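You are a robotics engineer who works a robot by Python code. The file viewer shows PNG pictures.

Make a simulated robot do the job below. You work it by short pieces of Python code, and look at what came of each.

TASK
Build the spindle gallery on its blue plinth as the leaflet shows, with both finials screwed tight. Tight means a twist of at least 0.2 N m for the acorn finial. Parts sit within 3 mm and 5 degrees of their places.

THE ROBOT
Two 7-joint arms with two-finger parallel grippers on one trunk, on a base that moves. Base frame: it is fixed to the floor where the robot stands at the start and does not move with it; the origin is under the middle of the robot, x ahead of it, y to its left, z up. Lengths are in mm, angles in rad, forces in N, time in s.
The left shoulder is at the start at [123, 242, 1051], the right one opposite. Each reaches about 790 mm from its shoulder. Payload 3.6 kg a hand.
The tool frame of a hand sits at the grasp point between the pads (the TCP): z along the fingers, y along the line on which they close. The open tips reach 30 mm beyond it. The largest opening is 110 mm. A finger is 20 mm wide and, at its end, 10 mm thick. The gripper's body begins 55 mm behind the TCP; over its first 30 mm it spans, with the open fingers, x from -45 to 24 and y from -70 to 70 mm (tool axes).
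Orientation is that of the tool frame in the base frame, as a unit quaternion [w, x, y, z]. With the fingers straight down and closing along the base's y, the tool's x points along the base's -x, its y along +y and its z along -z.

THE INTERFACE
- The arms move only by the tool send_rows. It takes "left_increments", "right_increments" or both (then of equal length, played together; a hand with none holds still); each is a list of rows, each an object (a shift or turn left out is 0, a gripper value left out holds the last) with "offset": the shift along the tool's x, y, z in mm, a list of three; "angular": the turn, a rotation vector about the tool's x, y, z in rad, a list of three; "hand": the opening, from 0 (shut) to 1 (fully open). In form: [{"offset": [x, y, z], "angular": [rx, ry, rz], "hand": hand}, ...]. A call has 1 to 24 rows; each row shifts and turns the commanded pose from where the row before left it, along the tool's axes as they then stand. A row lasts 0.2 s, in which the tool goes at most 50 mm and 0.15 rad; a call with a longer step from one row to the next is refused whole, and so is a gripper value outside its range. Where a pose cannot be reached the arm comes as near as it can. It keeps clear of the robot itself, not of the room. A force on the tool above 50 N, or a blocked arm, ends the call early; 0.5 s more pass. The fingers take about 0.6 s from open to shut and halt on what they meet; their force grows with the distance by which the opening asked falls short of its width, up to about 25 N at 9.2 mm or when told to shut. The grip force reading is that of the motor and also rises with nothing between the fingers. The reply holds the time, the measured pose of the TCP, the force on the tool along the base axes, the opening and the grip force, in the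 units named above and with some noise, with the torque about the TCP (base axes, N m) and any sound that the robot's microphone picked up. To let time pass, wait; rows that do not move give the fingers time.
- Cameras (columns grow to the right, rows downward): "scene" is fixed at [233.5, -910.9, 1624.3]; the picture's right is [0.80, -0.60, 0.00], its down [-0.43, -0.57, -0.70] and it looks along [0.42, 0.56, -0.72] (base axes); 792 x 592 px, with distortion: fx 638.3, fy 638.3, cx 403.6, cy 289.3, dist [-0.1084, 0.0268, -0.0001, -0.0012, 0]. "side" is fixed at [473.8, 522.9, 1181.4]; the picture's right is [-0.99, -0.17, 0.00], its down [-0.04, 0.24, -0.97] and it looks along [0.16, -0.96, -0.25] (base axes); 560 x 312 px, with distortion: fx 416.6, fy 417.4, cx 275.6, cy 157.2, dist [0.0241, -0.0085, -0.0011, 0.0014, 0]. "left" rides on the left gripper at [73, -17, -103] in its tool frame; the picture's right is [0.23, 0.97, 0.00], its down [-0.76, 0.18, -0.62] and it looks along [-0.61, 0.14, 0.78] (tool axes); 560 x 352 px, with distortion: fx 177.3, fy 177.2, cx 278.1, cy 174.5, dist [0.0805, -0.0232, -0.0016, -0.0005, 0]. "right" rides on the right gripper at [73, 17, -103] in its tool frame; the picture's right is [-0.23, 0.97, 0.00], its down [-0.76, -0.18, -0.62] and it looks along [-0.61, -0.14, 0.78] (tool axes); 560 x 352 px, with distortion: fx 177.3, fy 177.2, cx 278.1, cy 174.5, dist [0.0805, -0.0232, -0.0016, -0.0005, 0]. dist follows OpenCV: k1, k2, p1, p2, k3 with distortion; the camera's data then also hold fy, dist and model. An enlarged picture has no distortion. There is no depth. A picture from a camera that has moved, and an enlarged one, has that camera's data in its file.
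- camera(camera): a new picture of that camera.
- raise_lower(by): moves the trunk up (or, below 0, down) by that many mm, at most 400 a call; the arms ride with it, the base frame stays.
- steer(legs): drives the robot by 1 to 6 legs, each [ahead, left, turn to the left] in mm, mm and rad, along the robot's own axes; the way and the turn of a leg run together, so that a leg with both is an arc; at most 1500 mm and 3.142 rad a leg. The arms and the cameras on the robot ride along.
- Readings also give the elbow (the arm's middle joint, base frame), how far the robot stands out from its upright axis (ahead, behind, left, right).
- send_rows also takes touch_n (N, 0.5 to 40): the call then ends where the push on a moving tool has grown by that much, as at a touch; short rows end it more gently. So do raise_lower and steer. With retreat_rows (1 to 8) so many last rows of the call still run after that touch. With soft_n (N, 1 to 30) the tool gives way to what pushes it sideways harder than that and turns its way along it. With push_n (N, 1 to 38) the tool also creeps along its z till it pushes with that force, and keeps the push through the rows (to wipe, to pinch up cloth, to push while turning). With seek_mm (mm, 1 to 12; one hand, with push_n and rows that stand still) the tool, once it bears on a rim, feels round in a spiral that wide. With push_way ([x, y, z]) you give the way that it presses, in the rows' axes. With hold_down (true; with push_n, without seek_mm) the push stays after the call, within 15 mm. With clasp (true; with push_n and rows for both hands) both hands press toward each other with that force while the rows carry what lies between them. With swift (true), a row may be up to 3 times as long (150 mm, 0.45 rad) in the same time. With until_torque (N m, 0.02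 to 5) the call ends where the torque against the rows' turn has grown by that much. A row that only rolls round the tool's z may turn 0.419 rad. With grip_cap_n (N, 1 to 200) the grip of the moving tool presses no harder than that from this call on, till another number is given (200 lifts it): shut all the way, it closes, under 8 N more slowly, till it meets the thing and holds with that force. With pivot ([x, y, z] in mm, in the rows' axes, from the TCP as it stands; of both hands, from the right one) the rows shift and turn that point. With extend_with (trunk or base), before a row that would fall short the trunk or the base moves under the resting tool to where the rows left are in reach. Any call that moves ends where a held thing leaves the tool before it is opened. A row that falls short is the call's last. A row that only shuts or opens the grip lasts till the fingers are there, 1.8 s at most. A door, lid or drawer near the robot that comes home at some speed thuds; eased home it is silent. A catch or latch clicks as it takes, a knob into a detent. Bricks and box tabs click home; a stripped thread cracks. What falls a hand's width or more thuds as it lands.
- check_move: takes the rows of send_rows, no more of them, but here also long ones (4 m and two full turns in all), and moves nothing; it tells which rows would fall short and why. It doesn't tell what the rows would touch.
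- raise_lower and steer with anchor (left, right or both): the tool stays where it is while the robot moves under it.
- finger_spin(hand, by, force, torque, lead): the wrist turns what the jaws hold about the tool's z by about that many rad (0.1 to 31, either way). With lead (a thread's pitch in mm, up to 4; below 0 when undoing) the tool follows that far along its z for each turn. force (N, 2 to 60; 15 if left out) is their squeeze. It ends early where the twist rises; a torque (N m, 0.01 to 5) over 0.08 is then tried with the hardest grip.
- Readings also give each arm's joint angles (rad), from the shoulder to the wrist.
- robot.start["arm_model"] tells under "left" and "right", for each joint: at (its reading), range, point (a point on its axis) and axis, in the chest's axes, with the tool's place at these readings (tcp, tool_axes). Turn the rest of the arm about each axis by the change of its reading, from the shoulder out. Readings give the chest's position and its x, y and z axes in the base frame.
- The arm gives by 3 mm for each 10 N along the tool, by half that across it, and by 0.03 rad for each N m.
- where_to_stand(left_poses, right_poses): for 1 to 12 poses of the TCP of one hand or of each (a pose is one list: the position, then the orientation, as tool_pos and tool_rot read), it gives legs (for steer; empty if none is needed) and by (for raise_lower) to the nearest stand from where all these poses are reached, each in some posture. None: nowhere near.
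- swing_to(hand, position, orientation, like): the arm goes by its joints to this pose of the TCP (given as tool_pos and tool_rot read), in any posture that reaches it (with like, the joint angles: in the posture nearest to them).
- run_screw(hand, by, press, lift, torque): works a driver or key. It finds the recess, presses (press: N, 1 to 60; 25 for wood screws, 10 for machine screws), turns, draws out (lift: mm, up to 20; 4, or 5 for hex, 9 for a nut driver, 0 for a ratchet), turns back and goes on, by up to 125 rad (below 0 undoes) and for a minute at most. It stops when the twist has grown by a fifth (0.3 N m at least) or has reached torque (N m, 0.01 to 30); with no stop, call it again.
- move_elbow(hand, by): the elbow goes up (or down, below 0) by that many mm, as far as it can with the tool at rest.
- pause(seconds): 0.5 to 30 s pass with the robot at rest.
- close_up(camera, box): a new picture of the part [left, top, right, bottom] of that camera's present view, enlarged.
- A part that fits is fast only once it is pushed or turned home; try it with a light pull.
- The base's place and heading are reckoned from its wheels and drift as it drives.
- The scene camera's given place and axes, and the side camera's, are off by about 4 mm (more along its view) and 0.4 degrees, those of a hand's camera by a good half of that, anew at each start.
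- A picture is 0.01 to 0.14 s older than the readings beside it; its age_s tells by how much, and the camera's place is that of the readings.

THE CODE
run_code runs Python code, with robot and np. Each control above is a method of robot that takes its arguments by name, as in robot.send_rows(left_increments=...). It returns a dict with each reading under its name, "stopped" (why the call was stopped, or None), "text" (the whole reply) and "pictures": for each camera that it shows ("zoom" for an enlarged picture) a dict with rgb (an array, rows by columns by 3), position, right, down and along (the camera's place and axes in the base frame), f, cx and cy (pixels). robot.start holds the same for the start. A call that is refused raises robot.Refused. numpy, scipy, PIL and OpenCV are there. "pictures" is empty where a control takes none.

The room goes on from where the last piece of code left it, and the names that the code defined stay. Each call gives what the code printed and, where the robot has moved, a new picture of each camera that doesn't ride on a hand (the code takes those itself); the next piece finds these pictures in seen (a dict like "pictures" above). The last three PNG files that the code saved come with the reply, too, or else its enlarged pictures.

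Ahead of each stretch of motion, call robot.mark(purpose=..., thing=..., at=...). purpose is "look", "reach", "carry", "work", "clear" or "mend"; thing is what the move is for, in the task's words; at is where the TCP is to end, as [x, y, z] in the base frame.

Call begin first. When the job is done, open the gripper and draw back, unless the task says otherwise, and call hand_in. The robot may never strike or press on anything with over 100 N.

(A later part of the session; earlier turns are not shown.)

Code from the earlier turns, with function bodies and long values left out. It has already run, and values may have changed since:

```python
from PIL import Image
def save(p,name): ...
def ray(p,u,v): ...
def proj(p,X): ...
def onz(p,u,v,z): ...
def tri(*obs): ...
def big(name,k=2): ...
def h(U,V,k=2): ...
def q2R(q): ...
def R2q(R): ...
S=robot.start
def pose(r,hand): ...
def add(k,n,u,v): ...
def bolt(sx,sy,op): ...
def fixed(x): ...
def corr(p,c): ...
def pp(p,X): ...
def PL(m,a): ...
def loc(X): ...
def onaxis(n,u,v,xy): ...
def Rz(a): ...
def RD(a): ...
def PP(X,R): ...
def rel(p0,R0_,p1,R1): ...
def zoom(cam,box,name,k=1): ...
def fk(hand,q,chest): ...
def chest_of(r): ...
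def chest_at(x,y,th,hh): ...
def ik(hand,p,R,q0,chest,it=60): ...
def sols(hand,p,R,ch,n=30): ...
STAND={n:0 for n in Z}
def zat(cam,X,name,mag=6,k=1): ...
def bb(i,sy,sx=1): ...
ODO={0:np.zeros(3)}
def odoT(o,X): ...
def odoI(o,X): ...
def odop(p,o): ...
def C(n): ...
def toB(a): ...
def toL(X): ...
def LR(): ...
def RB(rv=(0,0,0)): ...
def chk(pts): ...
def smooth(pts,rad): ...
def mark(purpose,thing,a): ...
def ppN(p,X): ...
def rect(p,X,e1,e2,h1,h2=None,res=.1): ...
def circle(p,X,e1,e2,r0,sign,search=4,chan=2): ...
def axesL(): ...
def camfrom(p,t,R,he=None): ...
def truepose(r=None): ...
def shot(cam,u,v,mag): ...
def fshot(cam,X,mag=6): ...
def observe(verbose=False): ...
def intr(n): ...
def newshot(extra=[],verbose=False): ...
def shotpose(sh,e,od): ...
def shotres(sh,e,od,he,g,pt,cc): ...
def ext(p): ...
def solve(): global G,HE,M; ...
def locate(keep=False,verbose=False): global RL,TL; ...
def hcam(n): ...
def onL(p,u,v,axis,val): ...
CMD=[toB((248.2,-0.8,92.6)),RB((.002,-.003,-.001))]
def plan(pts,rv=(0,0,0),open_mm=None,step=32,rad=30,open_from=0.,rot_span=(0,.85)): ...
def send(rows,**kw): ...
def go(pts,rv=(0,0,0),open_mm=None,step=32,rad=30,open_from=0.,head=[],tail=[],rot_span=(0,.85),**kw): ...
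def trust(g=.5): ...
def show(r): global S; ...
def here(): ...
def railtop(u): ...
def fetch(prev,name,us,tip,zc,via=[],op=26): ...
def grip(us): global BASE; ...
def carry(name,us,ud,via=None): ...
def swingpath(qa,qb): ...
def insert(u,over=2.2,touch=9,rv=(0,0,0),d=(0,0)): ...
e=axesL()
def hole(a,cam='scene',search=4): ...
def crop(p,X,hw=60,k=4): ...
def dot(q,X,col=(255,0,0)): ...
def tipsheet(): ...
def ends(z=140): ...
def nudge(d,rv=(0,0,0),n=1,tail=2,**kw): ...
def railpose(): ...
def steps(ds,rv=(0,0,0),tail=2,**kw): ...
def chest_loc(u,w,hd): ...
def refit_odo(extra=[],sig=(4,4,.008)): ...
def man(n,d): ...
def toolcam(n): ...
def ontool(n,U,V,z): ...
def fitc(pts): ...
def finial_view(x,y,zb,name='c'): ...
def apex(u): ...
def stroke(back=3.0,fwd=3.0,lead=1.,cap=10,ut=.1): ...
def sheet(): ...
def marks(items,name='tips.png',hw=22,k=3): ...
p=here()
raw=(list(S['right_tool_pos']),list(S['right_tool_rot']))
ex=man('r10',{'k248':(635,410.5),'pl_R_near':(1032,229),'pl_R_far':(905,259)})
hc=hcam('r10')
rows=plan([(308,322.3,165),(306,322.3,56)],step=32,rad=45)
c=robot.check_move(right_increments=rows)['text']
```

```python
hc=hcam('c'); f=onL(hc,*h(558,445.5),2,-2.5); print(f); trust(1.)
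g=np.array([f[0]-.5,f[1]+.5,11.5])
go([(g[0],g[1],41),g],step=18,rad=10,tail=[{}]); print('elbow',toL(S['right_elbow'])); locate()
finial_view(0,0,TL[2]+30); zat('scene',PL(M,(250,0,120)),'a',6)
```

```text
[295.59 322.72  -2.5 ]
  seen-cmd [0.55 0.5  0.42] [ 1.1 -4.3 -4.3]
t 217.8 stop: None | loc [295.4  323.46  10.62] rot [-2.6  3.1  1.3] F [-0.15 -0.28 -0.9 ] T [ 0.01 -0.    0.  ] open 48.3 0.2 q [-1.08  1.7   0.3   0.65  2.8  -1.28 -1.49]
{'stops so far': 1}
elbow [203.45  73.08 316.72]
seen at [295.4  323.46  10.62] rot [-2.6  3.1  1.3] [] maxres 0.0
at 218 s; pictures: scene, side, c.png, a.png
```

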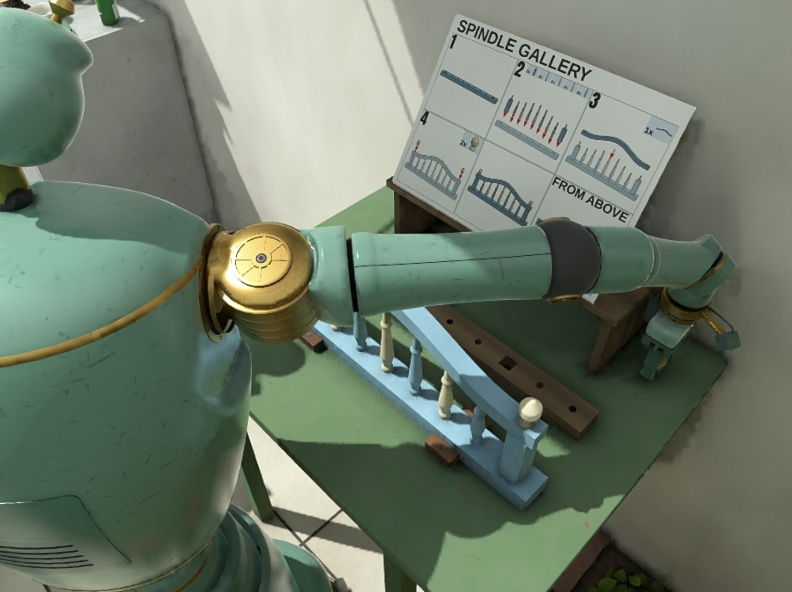

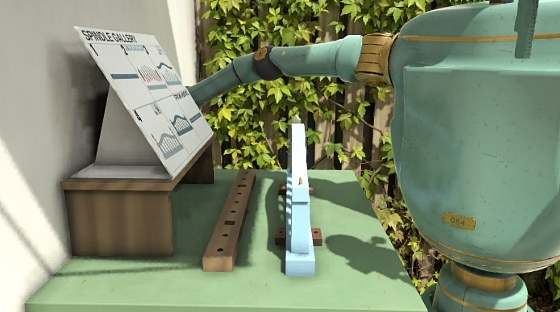

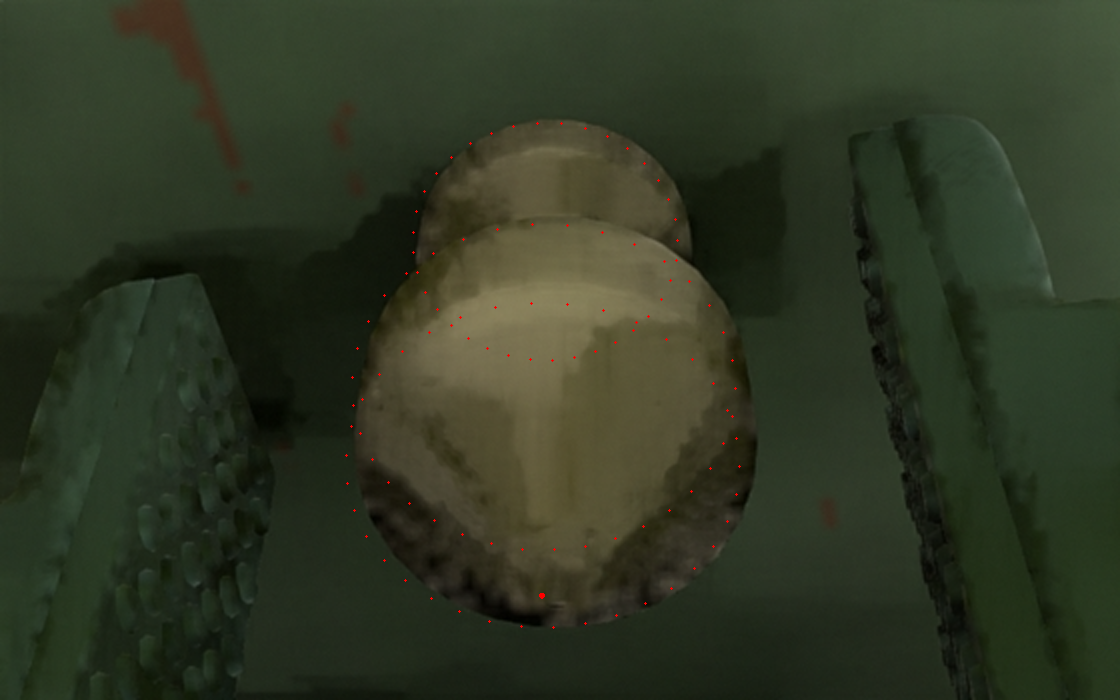

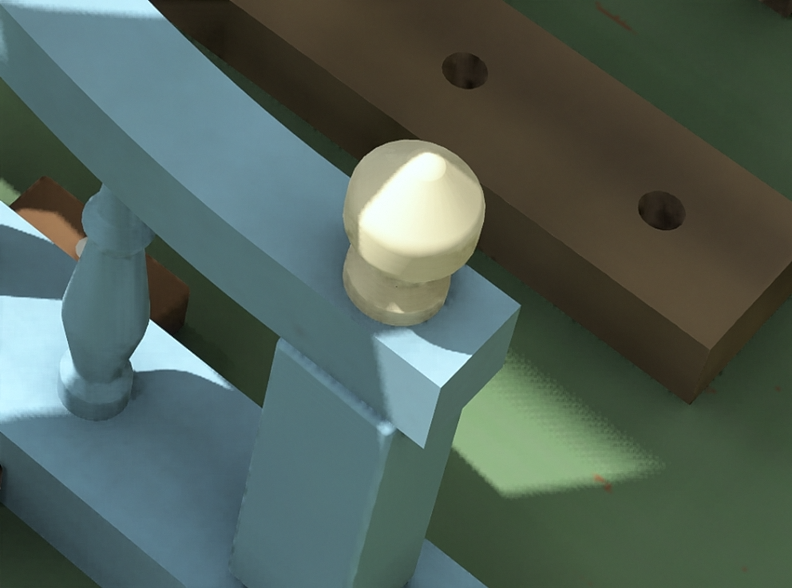

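```python
send([{'hand':0},{}]); ZB=41.2; finial_view(0,0,ZB,'c0')
p=here(); YAW=(0,0,2.55)
c=smooth([p,(p[0],p[1],26),(309,298,62),(300,185,195),(150,120,215),(-150,70,215),(-250,.1,206),(-250,.1,184)],[6,15,50,70,50,14,5][:6]+[10])
s=np.r_[0,np.cumsum(np.linalg.norm(np.diff(c,axis=0),axis=1))]; n=24; t=np.linspace(0,1,n+1); ff=.35*t+.65*(3*t**2-2*t**3)
rows=[]; pa,Ra=CMD
for i in range(1,n+1):
    a=np.array([np.interp(ff[i]*s[-1],s,c[:,j]) for j in range(3)]); Rb=RB((0,0,2.55*np.clip((i-4)/18,0,1)))
    if i==5: print(a)
    rows.append(rel(pa,Ra,toB(a),Rb)); pa,Ra=toB(a),Rb
mx=max(np.linalg.norm(r['offset']) for r in rows); ck=robot.check_move(right_increments=rows)['text']; print(mx,ck)
if mx<50 and 'every' in ck and 24<S['right_opening']<28:
    mark('carry','second acorn finial',(-250,0,169)); send(rows); print(S.get("right joints allow a turn about the tool's z of"),toL(S['right_elbow'])); locate(verbose=True)
    zat('scene',PL(M,(-250,0,140)),'a',6); zat('side',PL(M,(-250,0,150)),'b',6,2); zoom('right',[160,30,400,181],'c',2)
```

```text
t 218.8 stop: None | loc [295.65 323.73  11.02] rot [-2.6  3.1  1.3] F [ 0.09 -0.18  0.18] T [-0.03  0.04  0.04] open 26.0 24.9 q [-1.1   1.7   0.3   0.64  2.81 -1.29 -1.5 ]
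{'stops so far': 1}
[305.85 258.42 108.59]
45.73340365616316 every row is in reach
t 224.1 stop: None | loc [-248.83   -4.84  185.52] rot [   7.5   -0.6 2556.8] F [ 0.28  0.46 -0.4 ] T [0.01 0.01 0.  ] open 26.0 24.8 q [-0.91  2.37  1.19  2.2   2.31 -1.61 -1.54]
{'stops so far': 1}
[4.712, -1.571] [ 10.46 113.36 430.72]
h1 [3.03 1.87] 5.06 0.5 0.1 False
h2 [ 3.58 -1.02] 5.04 0.48 0.06 False
h3 [-2.57  3.5 ] 5.19 0.42 0.08 False
h4 [-3.22  3.13] 5.22 0.49 0.1 False
nailLf [-0.21 -0.46] 4.05 0.06 0.85 True
nailLn [-2.15 -1.83] 4.14 0.4 0.14 False
side 0 1 [ 1.27 -1.18] 2.21 0.29 0.14 False
side 0 -1 [-1.93 -1.73] 2.48 0.43 0.11 False
side 1 1 [-2.56  0.54] 2.46 0.49 0.11 False
side 1 -1 [-2.13 -0.97] 2.38 0.49 0.36 False
scene 0 1 [-2.21 -2.28] 2.44 0.36 0.07 False
scene 0 -1 [ 0.31 -2.93] 2.43 0.41 0.13 False
scene 1 1 [ 2.19 -0.19] 2.54 0.35 0.09 False
scene 1 -1 [-0.77 -2.88] 2.63 0.36 0.14 False
seen at [-248.72   -4.54  185.56] rot [   7.4   -1.6 2557.1] ['nailLf'] maxres 0.5
at 224 s; pictures: scene, side, a.png, b.png, c.png
```

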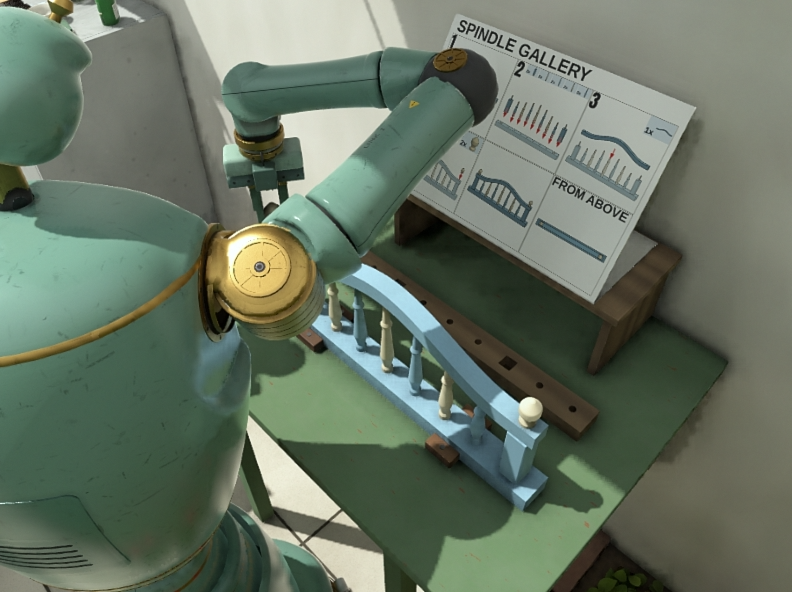

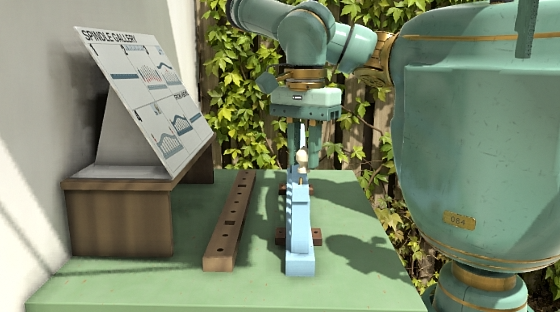

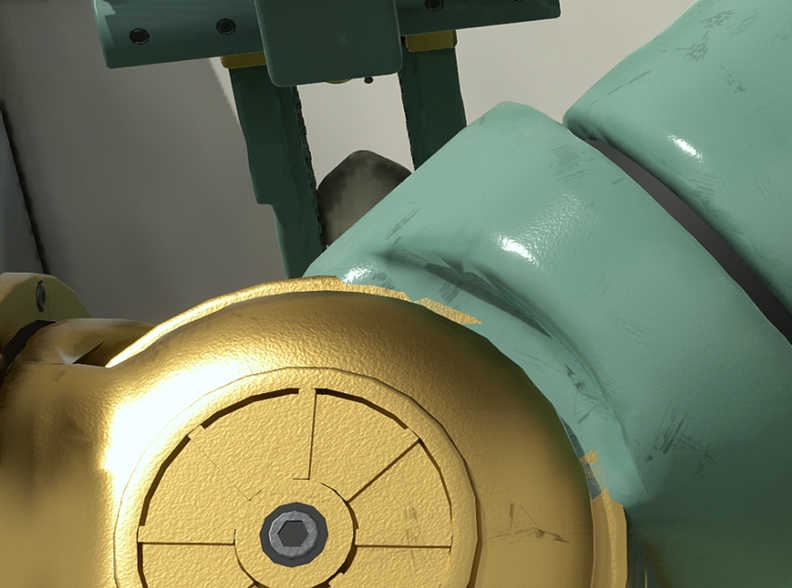

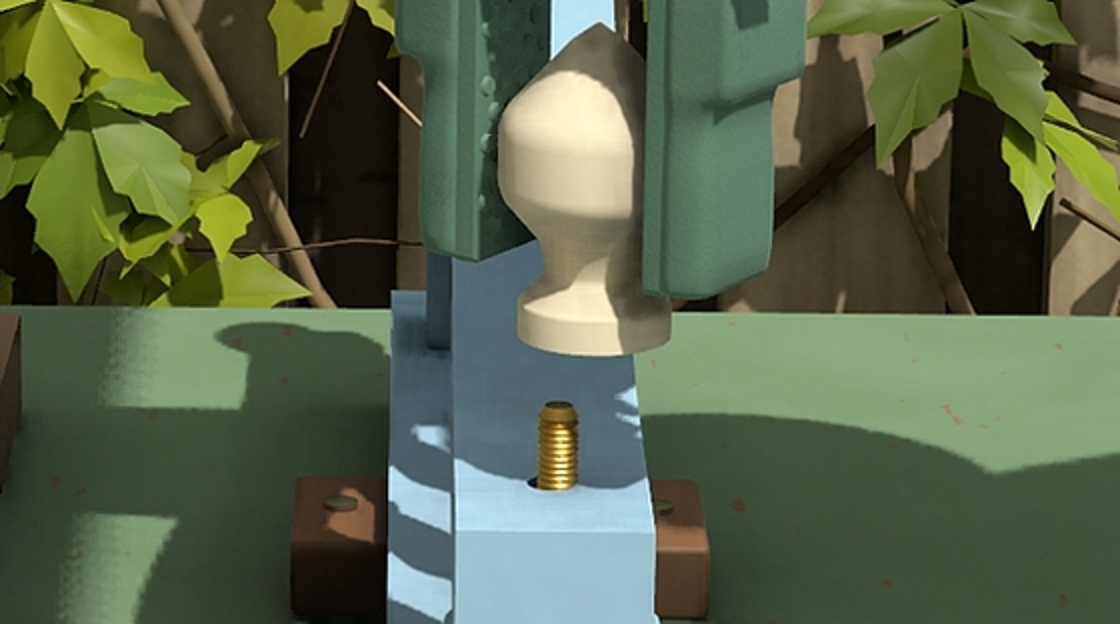

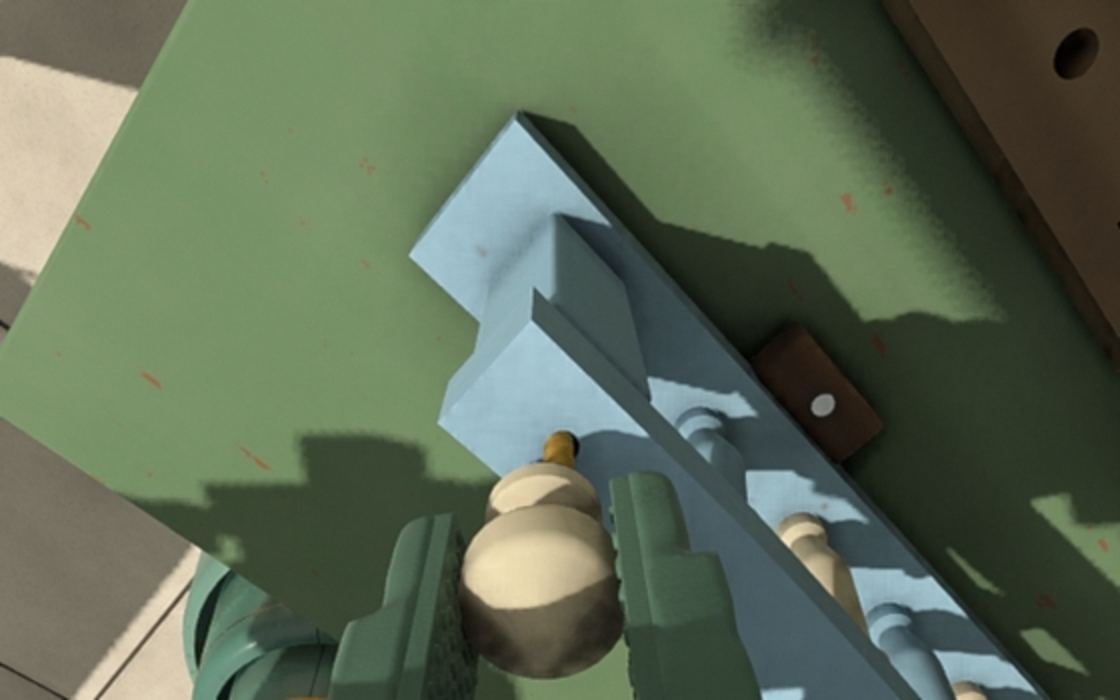

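```python
hc=hcam('c'); print(onL(hc,*h(532,320),2,124),onL(hc,*h(439,423),2,124),onL(hc,*h(409,256),2,0),'side',onL(C('b'),*h(594.5,333),0,-249),onL(C('b'),*h(558.5,405),0,-250))
trust(.9)
go([(-250,.1,183),(-250,.1,180)],rv=YAW,step=4,rad=2,tail=[{}]); locate(); print('base',TL+RL@[0,0,ZB])
zat('side',PL(M,(-250,0,150)),'b',6,2); finial_view(0,0,ZB); zoom('right',[190,75,370,188],'a',2)
```

```text
[-270.8    15.27  124.  ] [-270.8   -12.44  124.  ] [-289.25  -24.83    0.  ] side [-249.     -4.82  146.56] [-250.      0.2   136.01]
  seen-cmd [ 1.28 -4.64  1.56] [2.8 5.  7.1]
t 225.2 stop: None | loc [-248.36   -0.25  180.62] rot [   4.1    3.4 2546.9] F [-0.08  0.72  0.9 ] T [-0.03 -0.    0.02] open 26.0 24.9 q [-0.92  2.37  1.18  2.2   2.3  -1.6  -1.55]
{'stops so far': 1}
seen at [-249.29   -0.04  180.21] rot [   7.1    4.  2547.4] ['nailLf'] maxres 1.6
base [-249.54   -0.09  139.01]
at 225 s; pictures: scene, side, b.png, c.png, a.png
```

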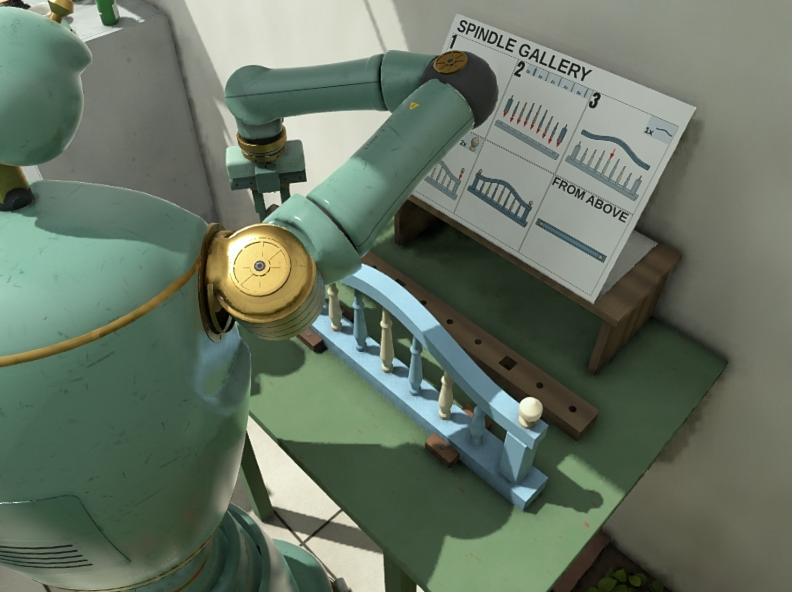

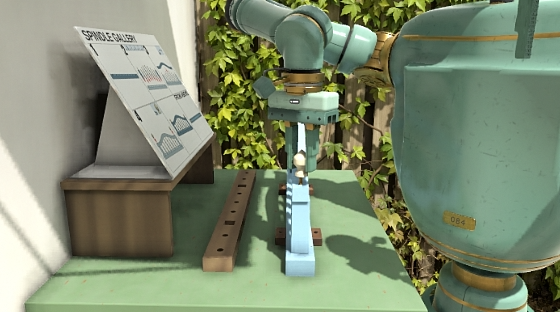

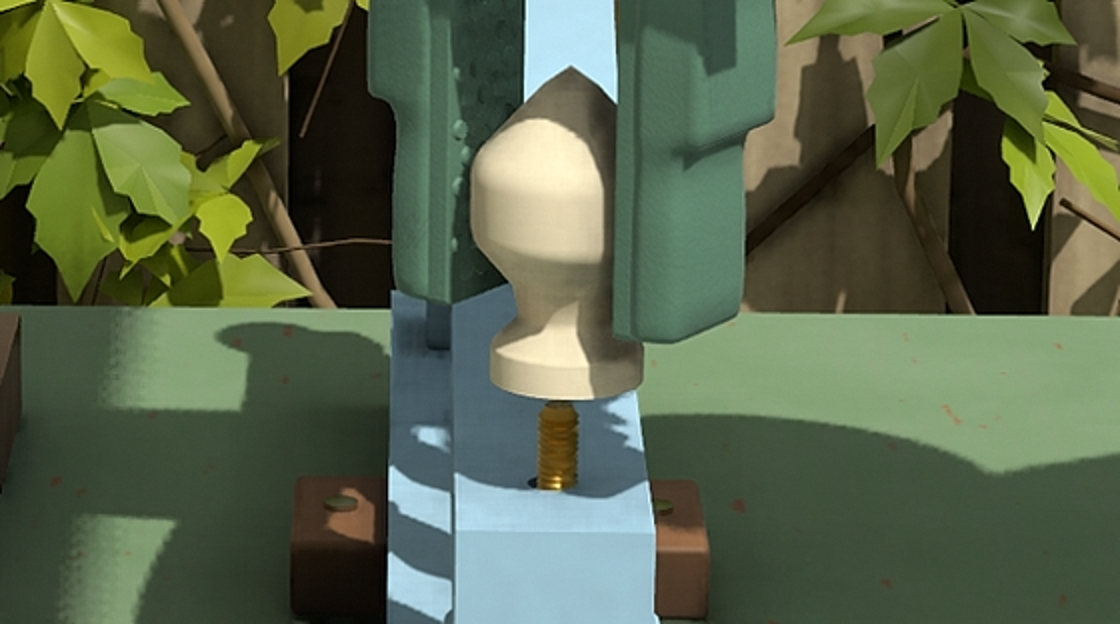

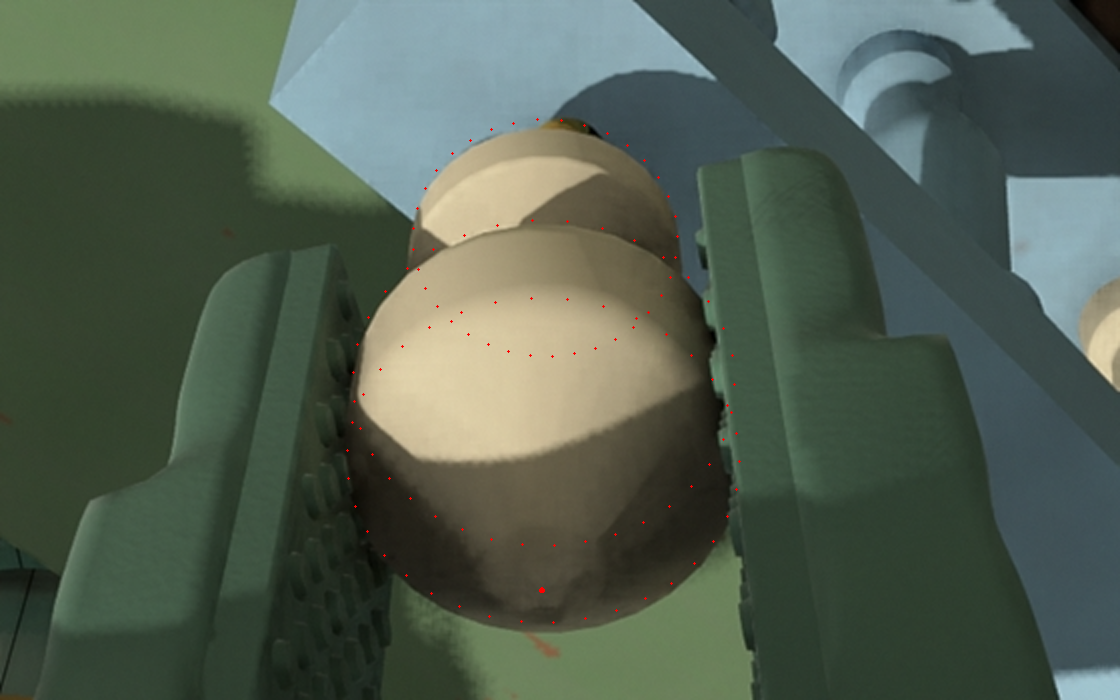

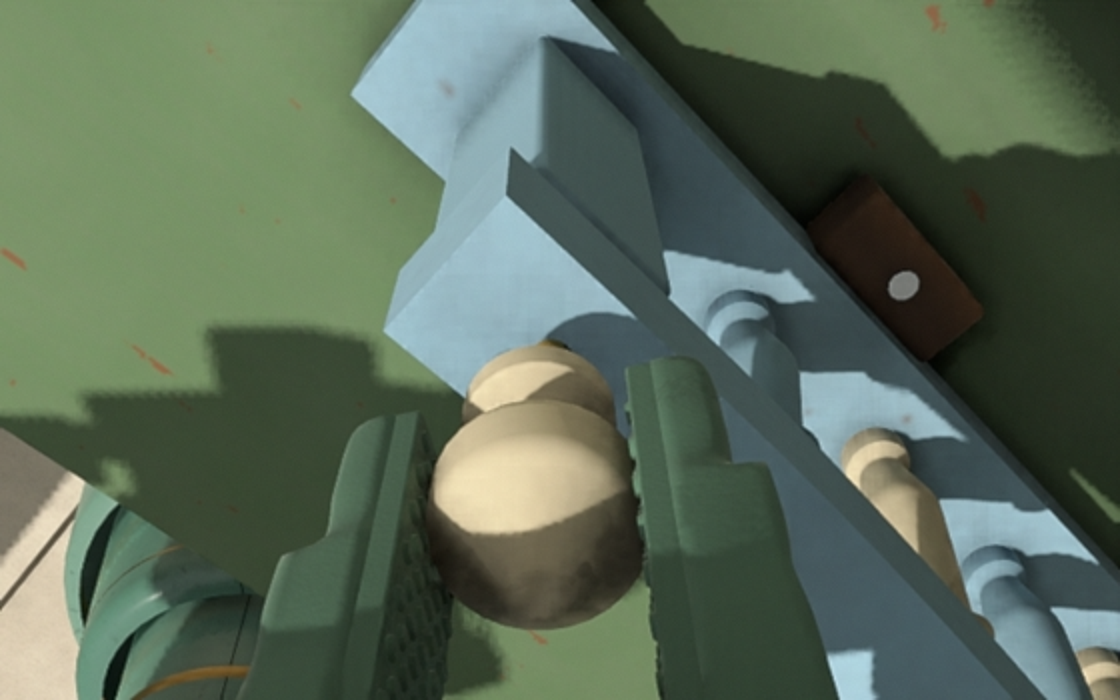

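```python
steps([(-.5,.9,-1.5)]+[(0,0,-2)]*6,touch_n=3.5); locate(); print('base',TL+RL@[0,0,ZB])
print(robot.check_move(right_increments=[{'angular':[0,0,.39]}]*11)['text'])
zat('side',PL(M,(-250,0,150)),'b',6,2); finial_view(0,0,ZB)
```

```text
t 227.2 stop: stopped in row 8 (right hand): the force on the tool changed by as much as was asked; the commanded pose now lies on the row's line, as far along as the tool got | loc [-249.96    2.25  168.52] rot [   2.3    5.5 2546.9] F [ 0.92 -0.56  0.8 ] T [-0.06 -0.01  0.02] open 26.0 25.2 q [-0.95  2.37  1.17  2.19  2.25 -1.58 -1.56]
{'stops so far': 1, 'stopped in row 8 (right hand)': "the force on the tool changed by as much as was asked; the commanded pose now lies on the row's line, as far along as the tool got"}
seen at [-250.17    2.58  168.39] rot [   3.3    4.9 2547.3] ['nailLf'] maxres 0.5
base [-250.31    2.46  127.19]
every row is in reach
at 227 s; pictures: scene, side, b.png, c.png
```

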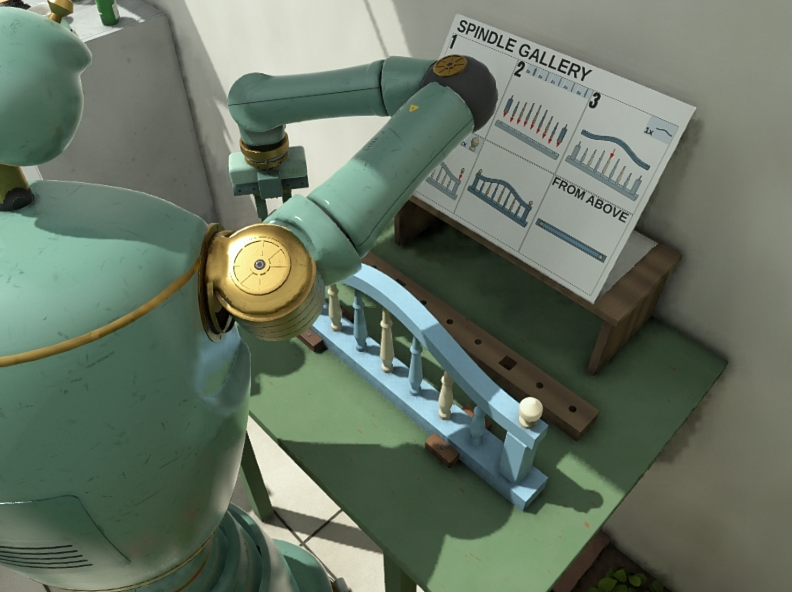

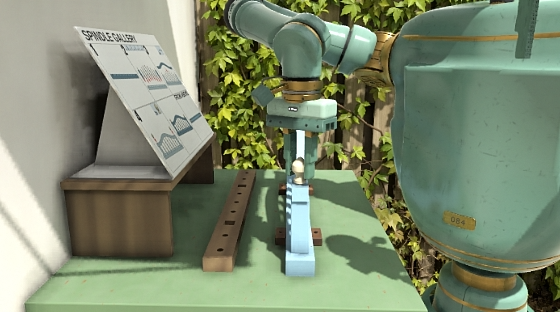

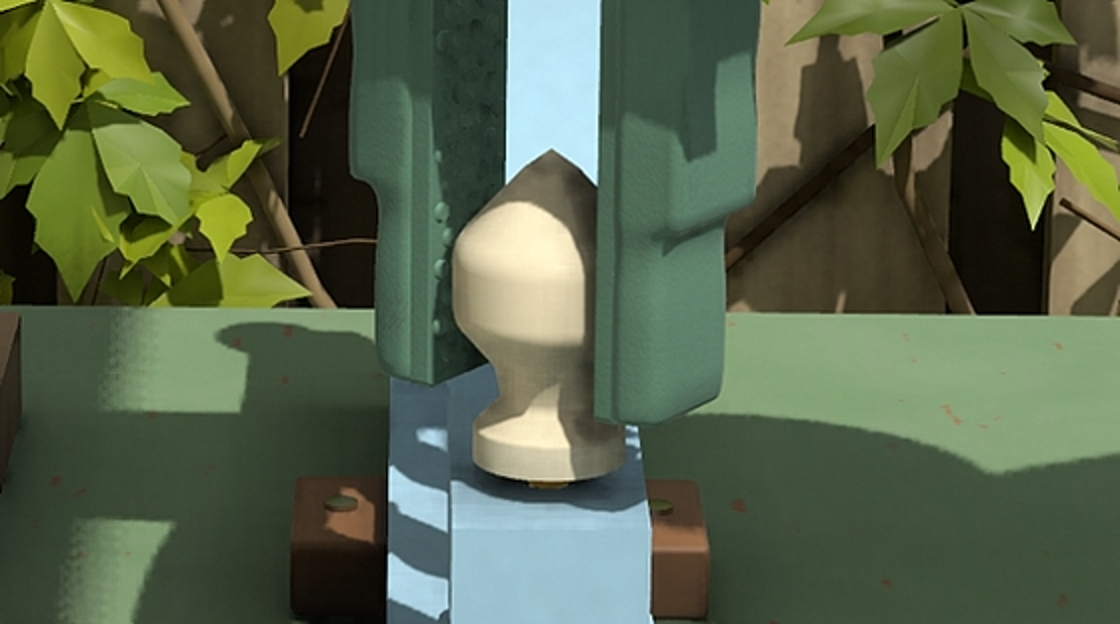

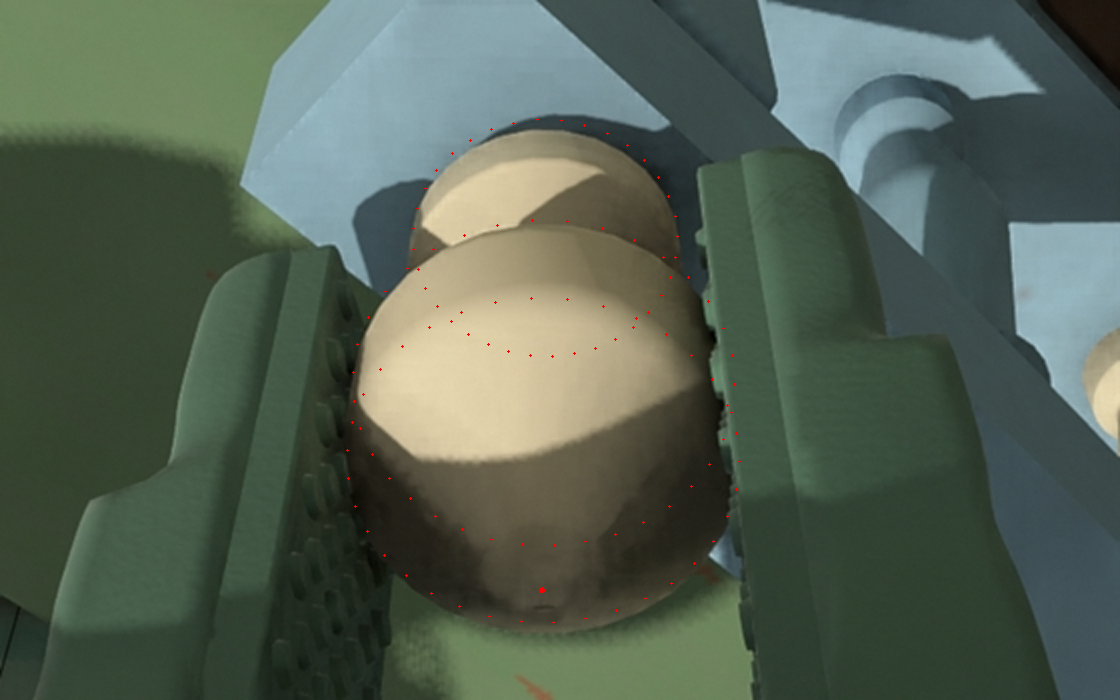

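```python
mark('work','second acorn finial',(-250,0,165))
off=[float(v) for v in CMD[1].T@LR()@[0,-1.5,0]]
r=send([{'offset':off,'angular':[0,0,.2]}]+[{'angular':[0,0,.37]}]*11,push_n=3)
locate(); print('base',TL+RL@[0,0,ZB],S.get("right joints allow a turn about the tool's z of"))
zat('side',PL(M,(-250,0,150)),'b',6,2); finial_view(0,0,ZB)
```

```text
t 230.1 stop: None | loc [-249.75    2.31  167.42] rot [   -3.5    -2.9 -1724. ] F [ 0.52 -1.1   0.8 ] T [-0.04 -0.    0.01] open 26.0 25.0 q [-0.59  2.58  0.73  2.19  2.32 -1.13  2.43]
{'stops so far': 1}
seen at [-250.32    1.38  167.55] rot [   -3.1    -5.5 -1722.8] ['nailLn', 'nailRn'] maxres 1.7
base [-250.27    1.16  126.35] [0.524, -5.76]
at 230 s; pictures: scene, side, b.png, c.png
```

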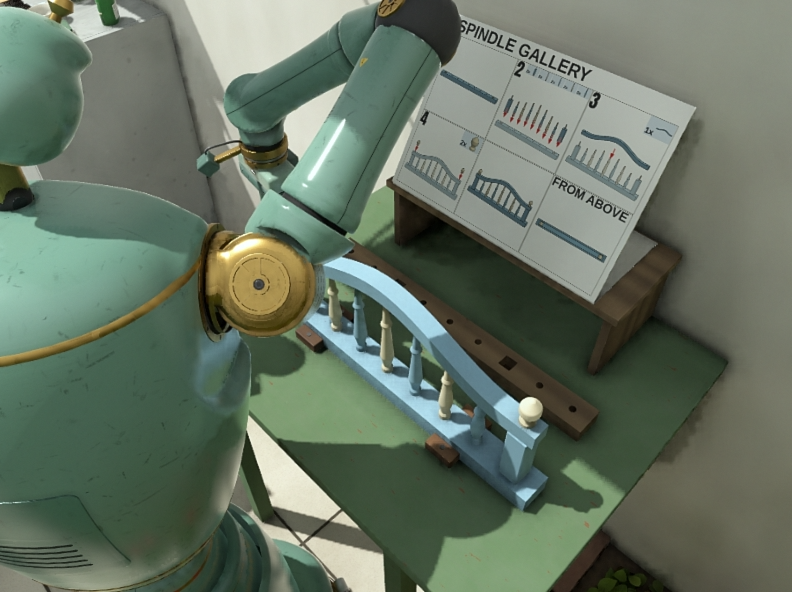

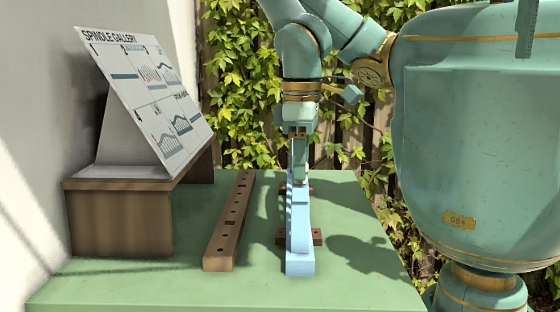

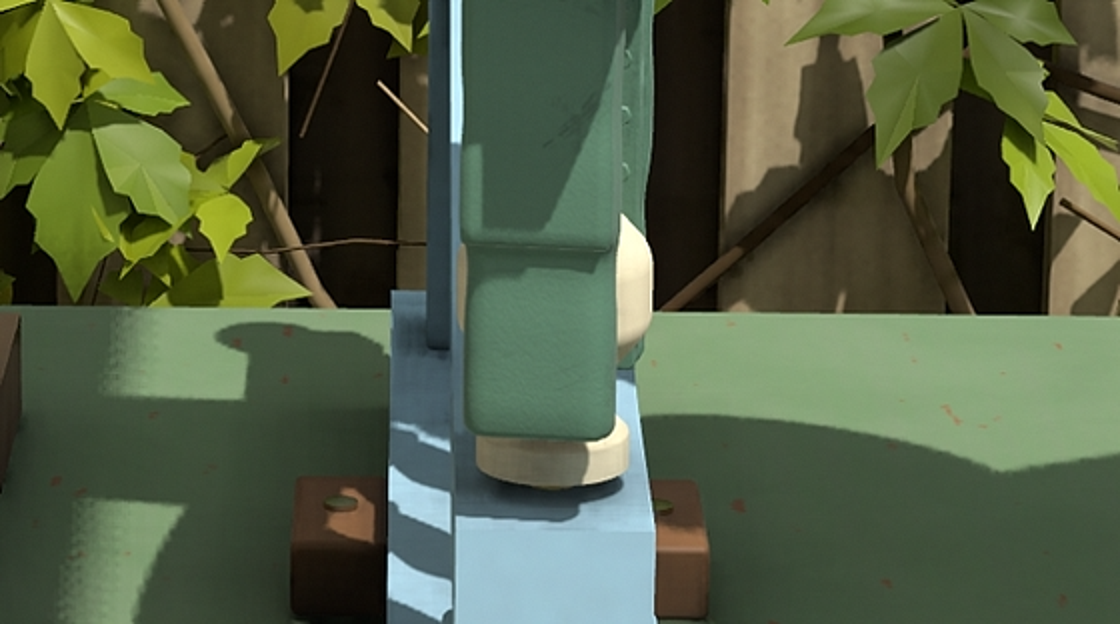

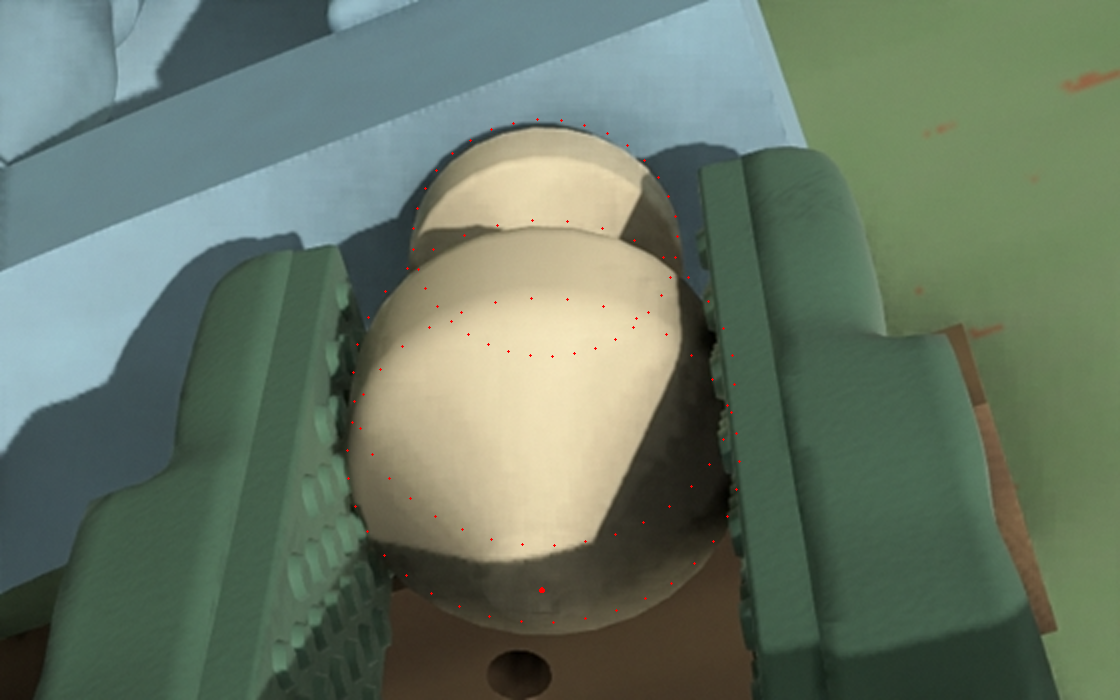

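```python
def stroke2(back,fwd,shift=(0,0,0),lead=.7,ut=.15):
    n=int(np.ceil(back/.41)); m=int(np.ceil(fwd/.4))
    send([{'hand':36/110,'offset':[float(v) for v in CMD[1].T@LR()@np.array(shift,float)]}]+[{'angular':[0,0,-back/n]}]*n)
    return send([{'hand':0}]+[{'angular':[0,0,fwd/m],'offset':[0,0,lead*fwd/m/2/np.pi]}]*m,until_torque=ut)
def gap(): return rect(fshot('side',PL(M,(-250,0,135))),PL(M,(-250,0,128)),-e[1],-e[2],18,14,.1)
ims=[gap()]
r=stroke2(4.9,4.5,(0,-.8,0)); ims.append(gap())
if not r['stopped']: r=stroke2(4.5,4.5); ims.append(gap())
Image.fromarray(np.hstack(ims)).save('b.png'); finial_view(0,0,ZB)
```

```text
t 233.3 stop: None | loc [-249.62    1.89  166.92] rot [   -2.4    -2.  -3103.4] F [ 0.25 -0.35 -0.8 ] T [ 0.   -0.03 -0.03] open 36.1 0.0 q [-0.95  2.37  1.16  2.2   2.25 -1.57 -2.19]
{'stops so far': 1}
t 236.6 stop: None | loc [-247.17    1.37  165.62] rot [    0.3     3.  -1327.1] F [-0.08  0.12  0.1 ] T [ 0.06 -0.01  0.05] open 26.1 24.6 q [-0.74  2.47  0.91  2.2   2.26 -1.32  2.18]
{'stops so far': 1}
t 240.3 stop: None | loc [-249.39   -0.38  165.42] rot [   -0.4    -4.4 -3110.6] F [ 0.03  0.2  -0.5 ] T [ 0.03 -0.    0.  ] open 36.4 0.1 q [-0.94  2.37  1.16  2.2   2.25 -1.57 -2.18]
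{'stops so far': 1}
t 243.7 stop: None | loc [-248.45    0.98  165.62] rot [   -1.6    -1.4 -1323.2] F [ 0.34 -0.97  0.6 ] T [0.   0.   0.04] open 26.3 25.0 q [-0.73  2.47  0.9   2.2   2.26 -1.32  2.17]
{'stops so far': 1}
at 244 s; pictures: scene, side, b.png, c.png
```

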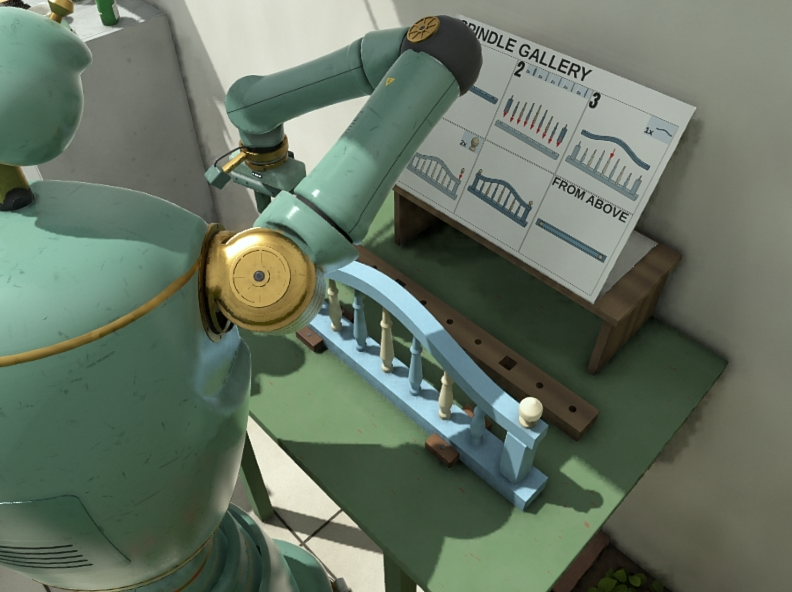

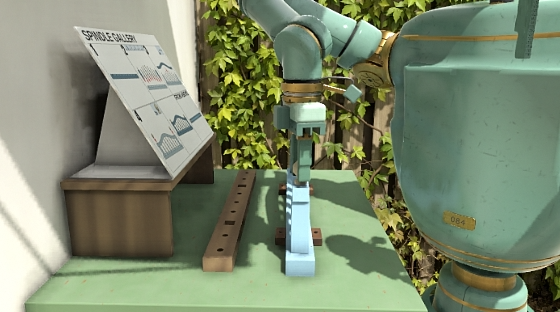

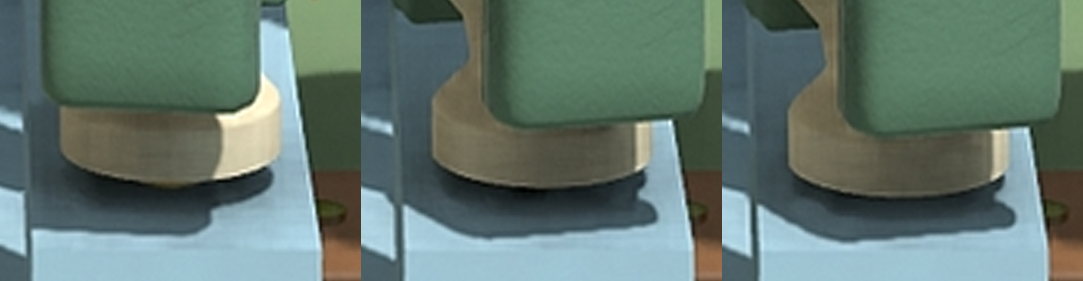

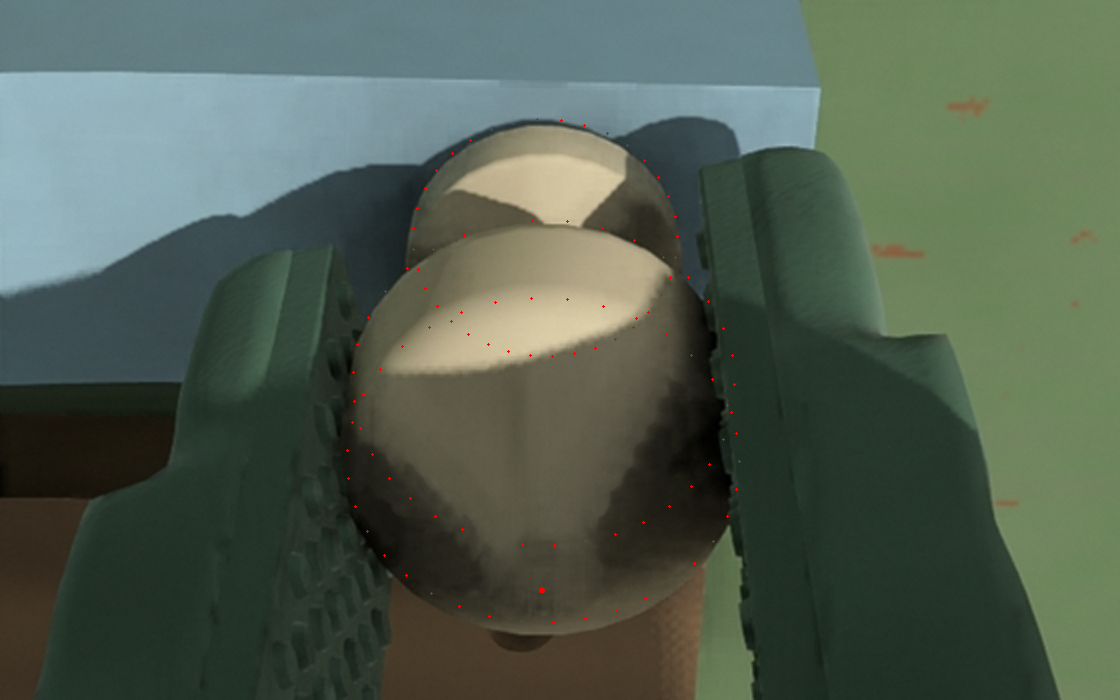

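```python
ims=[]
for i in range(3):
    r=stroke2(4.5,4.5,(-.6,0,0) if i==0 else (0,0,0)); ims.append(gap())
    if r['stopped']: break
print(S.get("right joints allow a turn about the tool's z of"))
Image.fromarray(np.hstack(ims)).save('b.png'); finial_view(0,0,ZB)
```

```text
t 247.1 stop: None | loc [-249.31   -0.5   166.22] rot [   -2.4    -2.  -3109. ] F [-0.41 -0.64 -0.3 ] T [ 0.03  0.04 -0.02] open 36.3 0.2 q [-0.94  2.38  1.15  2.2   2.25 -1.56 -2.18]
{'stops so far': 1}
t 250.6 stop: None | loc [-248.62    0.6   165.52] rot [   -3.      0.3 -1323.2] F [ 2.76  0.75 -1.  ] T [0.08 0.01 0.02] open 26.4 25.0 q [-0.76  2.46  0.94  2.2   2.25 -1.36  2.19]
{'stops so far': 1}
t 253.9 stop: None | loc [-249.      0.77  165.72] rot [    2.     -2.4 -3109. ] F [-0.2  -0.57 -0.2 ] T [ 0.02  0.01 -0.01] open 36.0 0.0 q [-0.95  2.37  1.17  2.2   2.25 -1.57 -2.18]
{'stops so far': 1}
t 257.1 stop: None | loc [-248.41    0.06  165.42] rot [   -3.      0.3 -1323.2] F [ 1.18  0.41 -0.1 ] T [ 0.1  -0.16  0.04] open 26.1 24.5 q [-0.75  2.46  0.93  2.2   2.25 -1.34  2.19]
{'stops so far': 1}
t 260.2 stop: None | loc [-248.22   -0.07  165.92] rot [   -4.      4.7 -3106.2] F [-0.03  0.41 -1.  ] T [0. 0. 0.] open 36.2 0.1 q [-0.95  2.37  1.17  2.2   2.24 -1.57 -2.17]
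{'stops so far': 1}
t 263.3 stop: stopped in row 12 (right hand): the torque grew by the amount asked; the commanded pose is now the measured one | loc [-250.1     0.85  163.92] rot [   1.8    4.1 -345.7] F [0.33 1.36 1.3 ] T [ 0.04  0.02 -0.2 ] open 26.1 25.0 q [-0.75  2.46  0.93  2.2   2.25 -1.34  1.21]
{'stops so far': 1, 'stopped in row 12 (right hand)': 'the torque grew by the amount asked; the commanded pose is now the measured one'}
[1.92, -4.363]
at 263 s; pictures: scene, side, b.png, c.png
```

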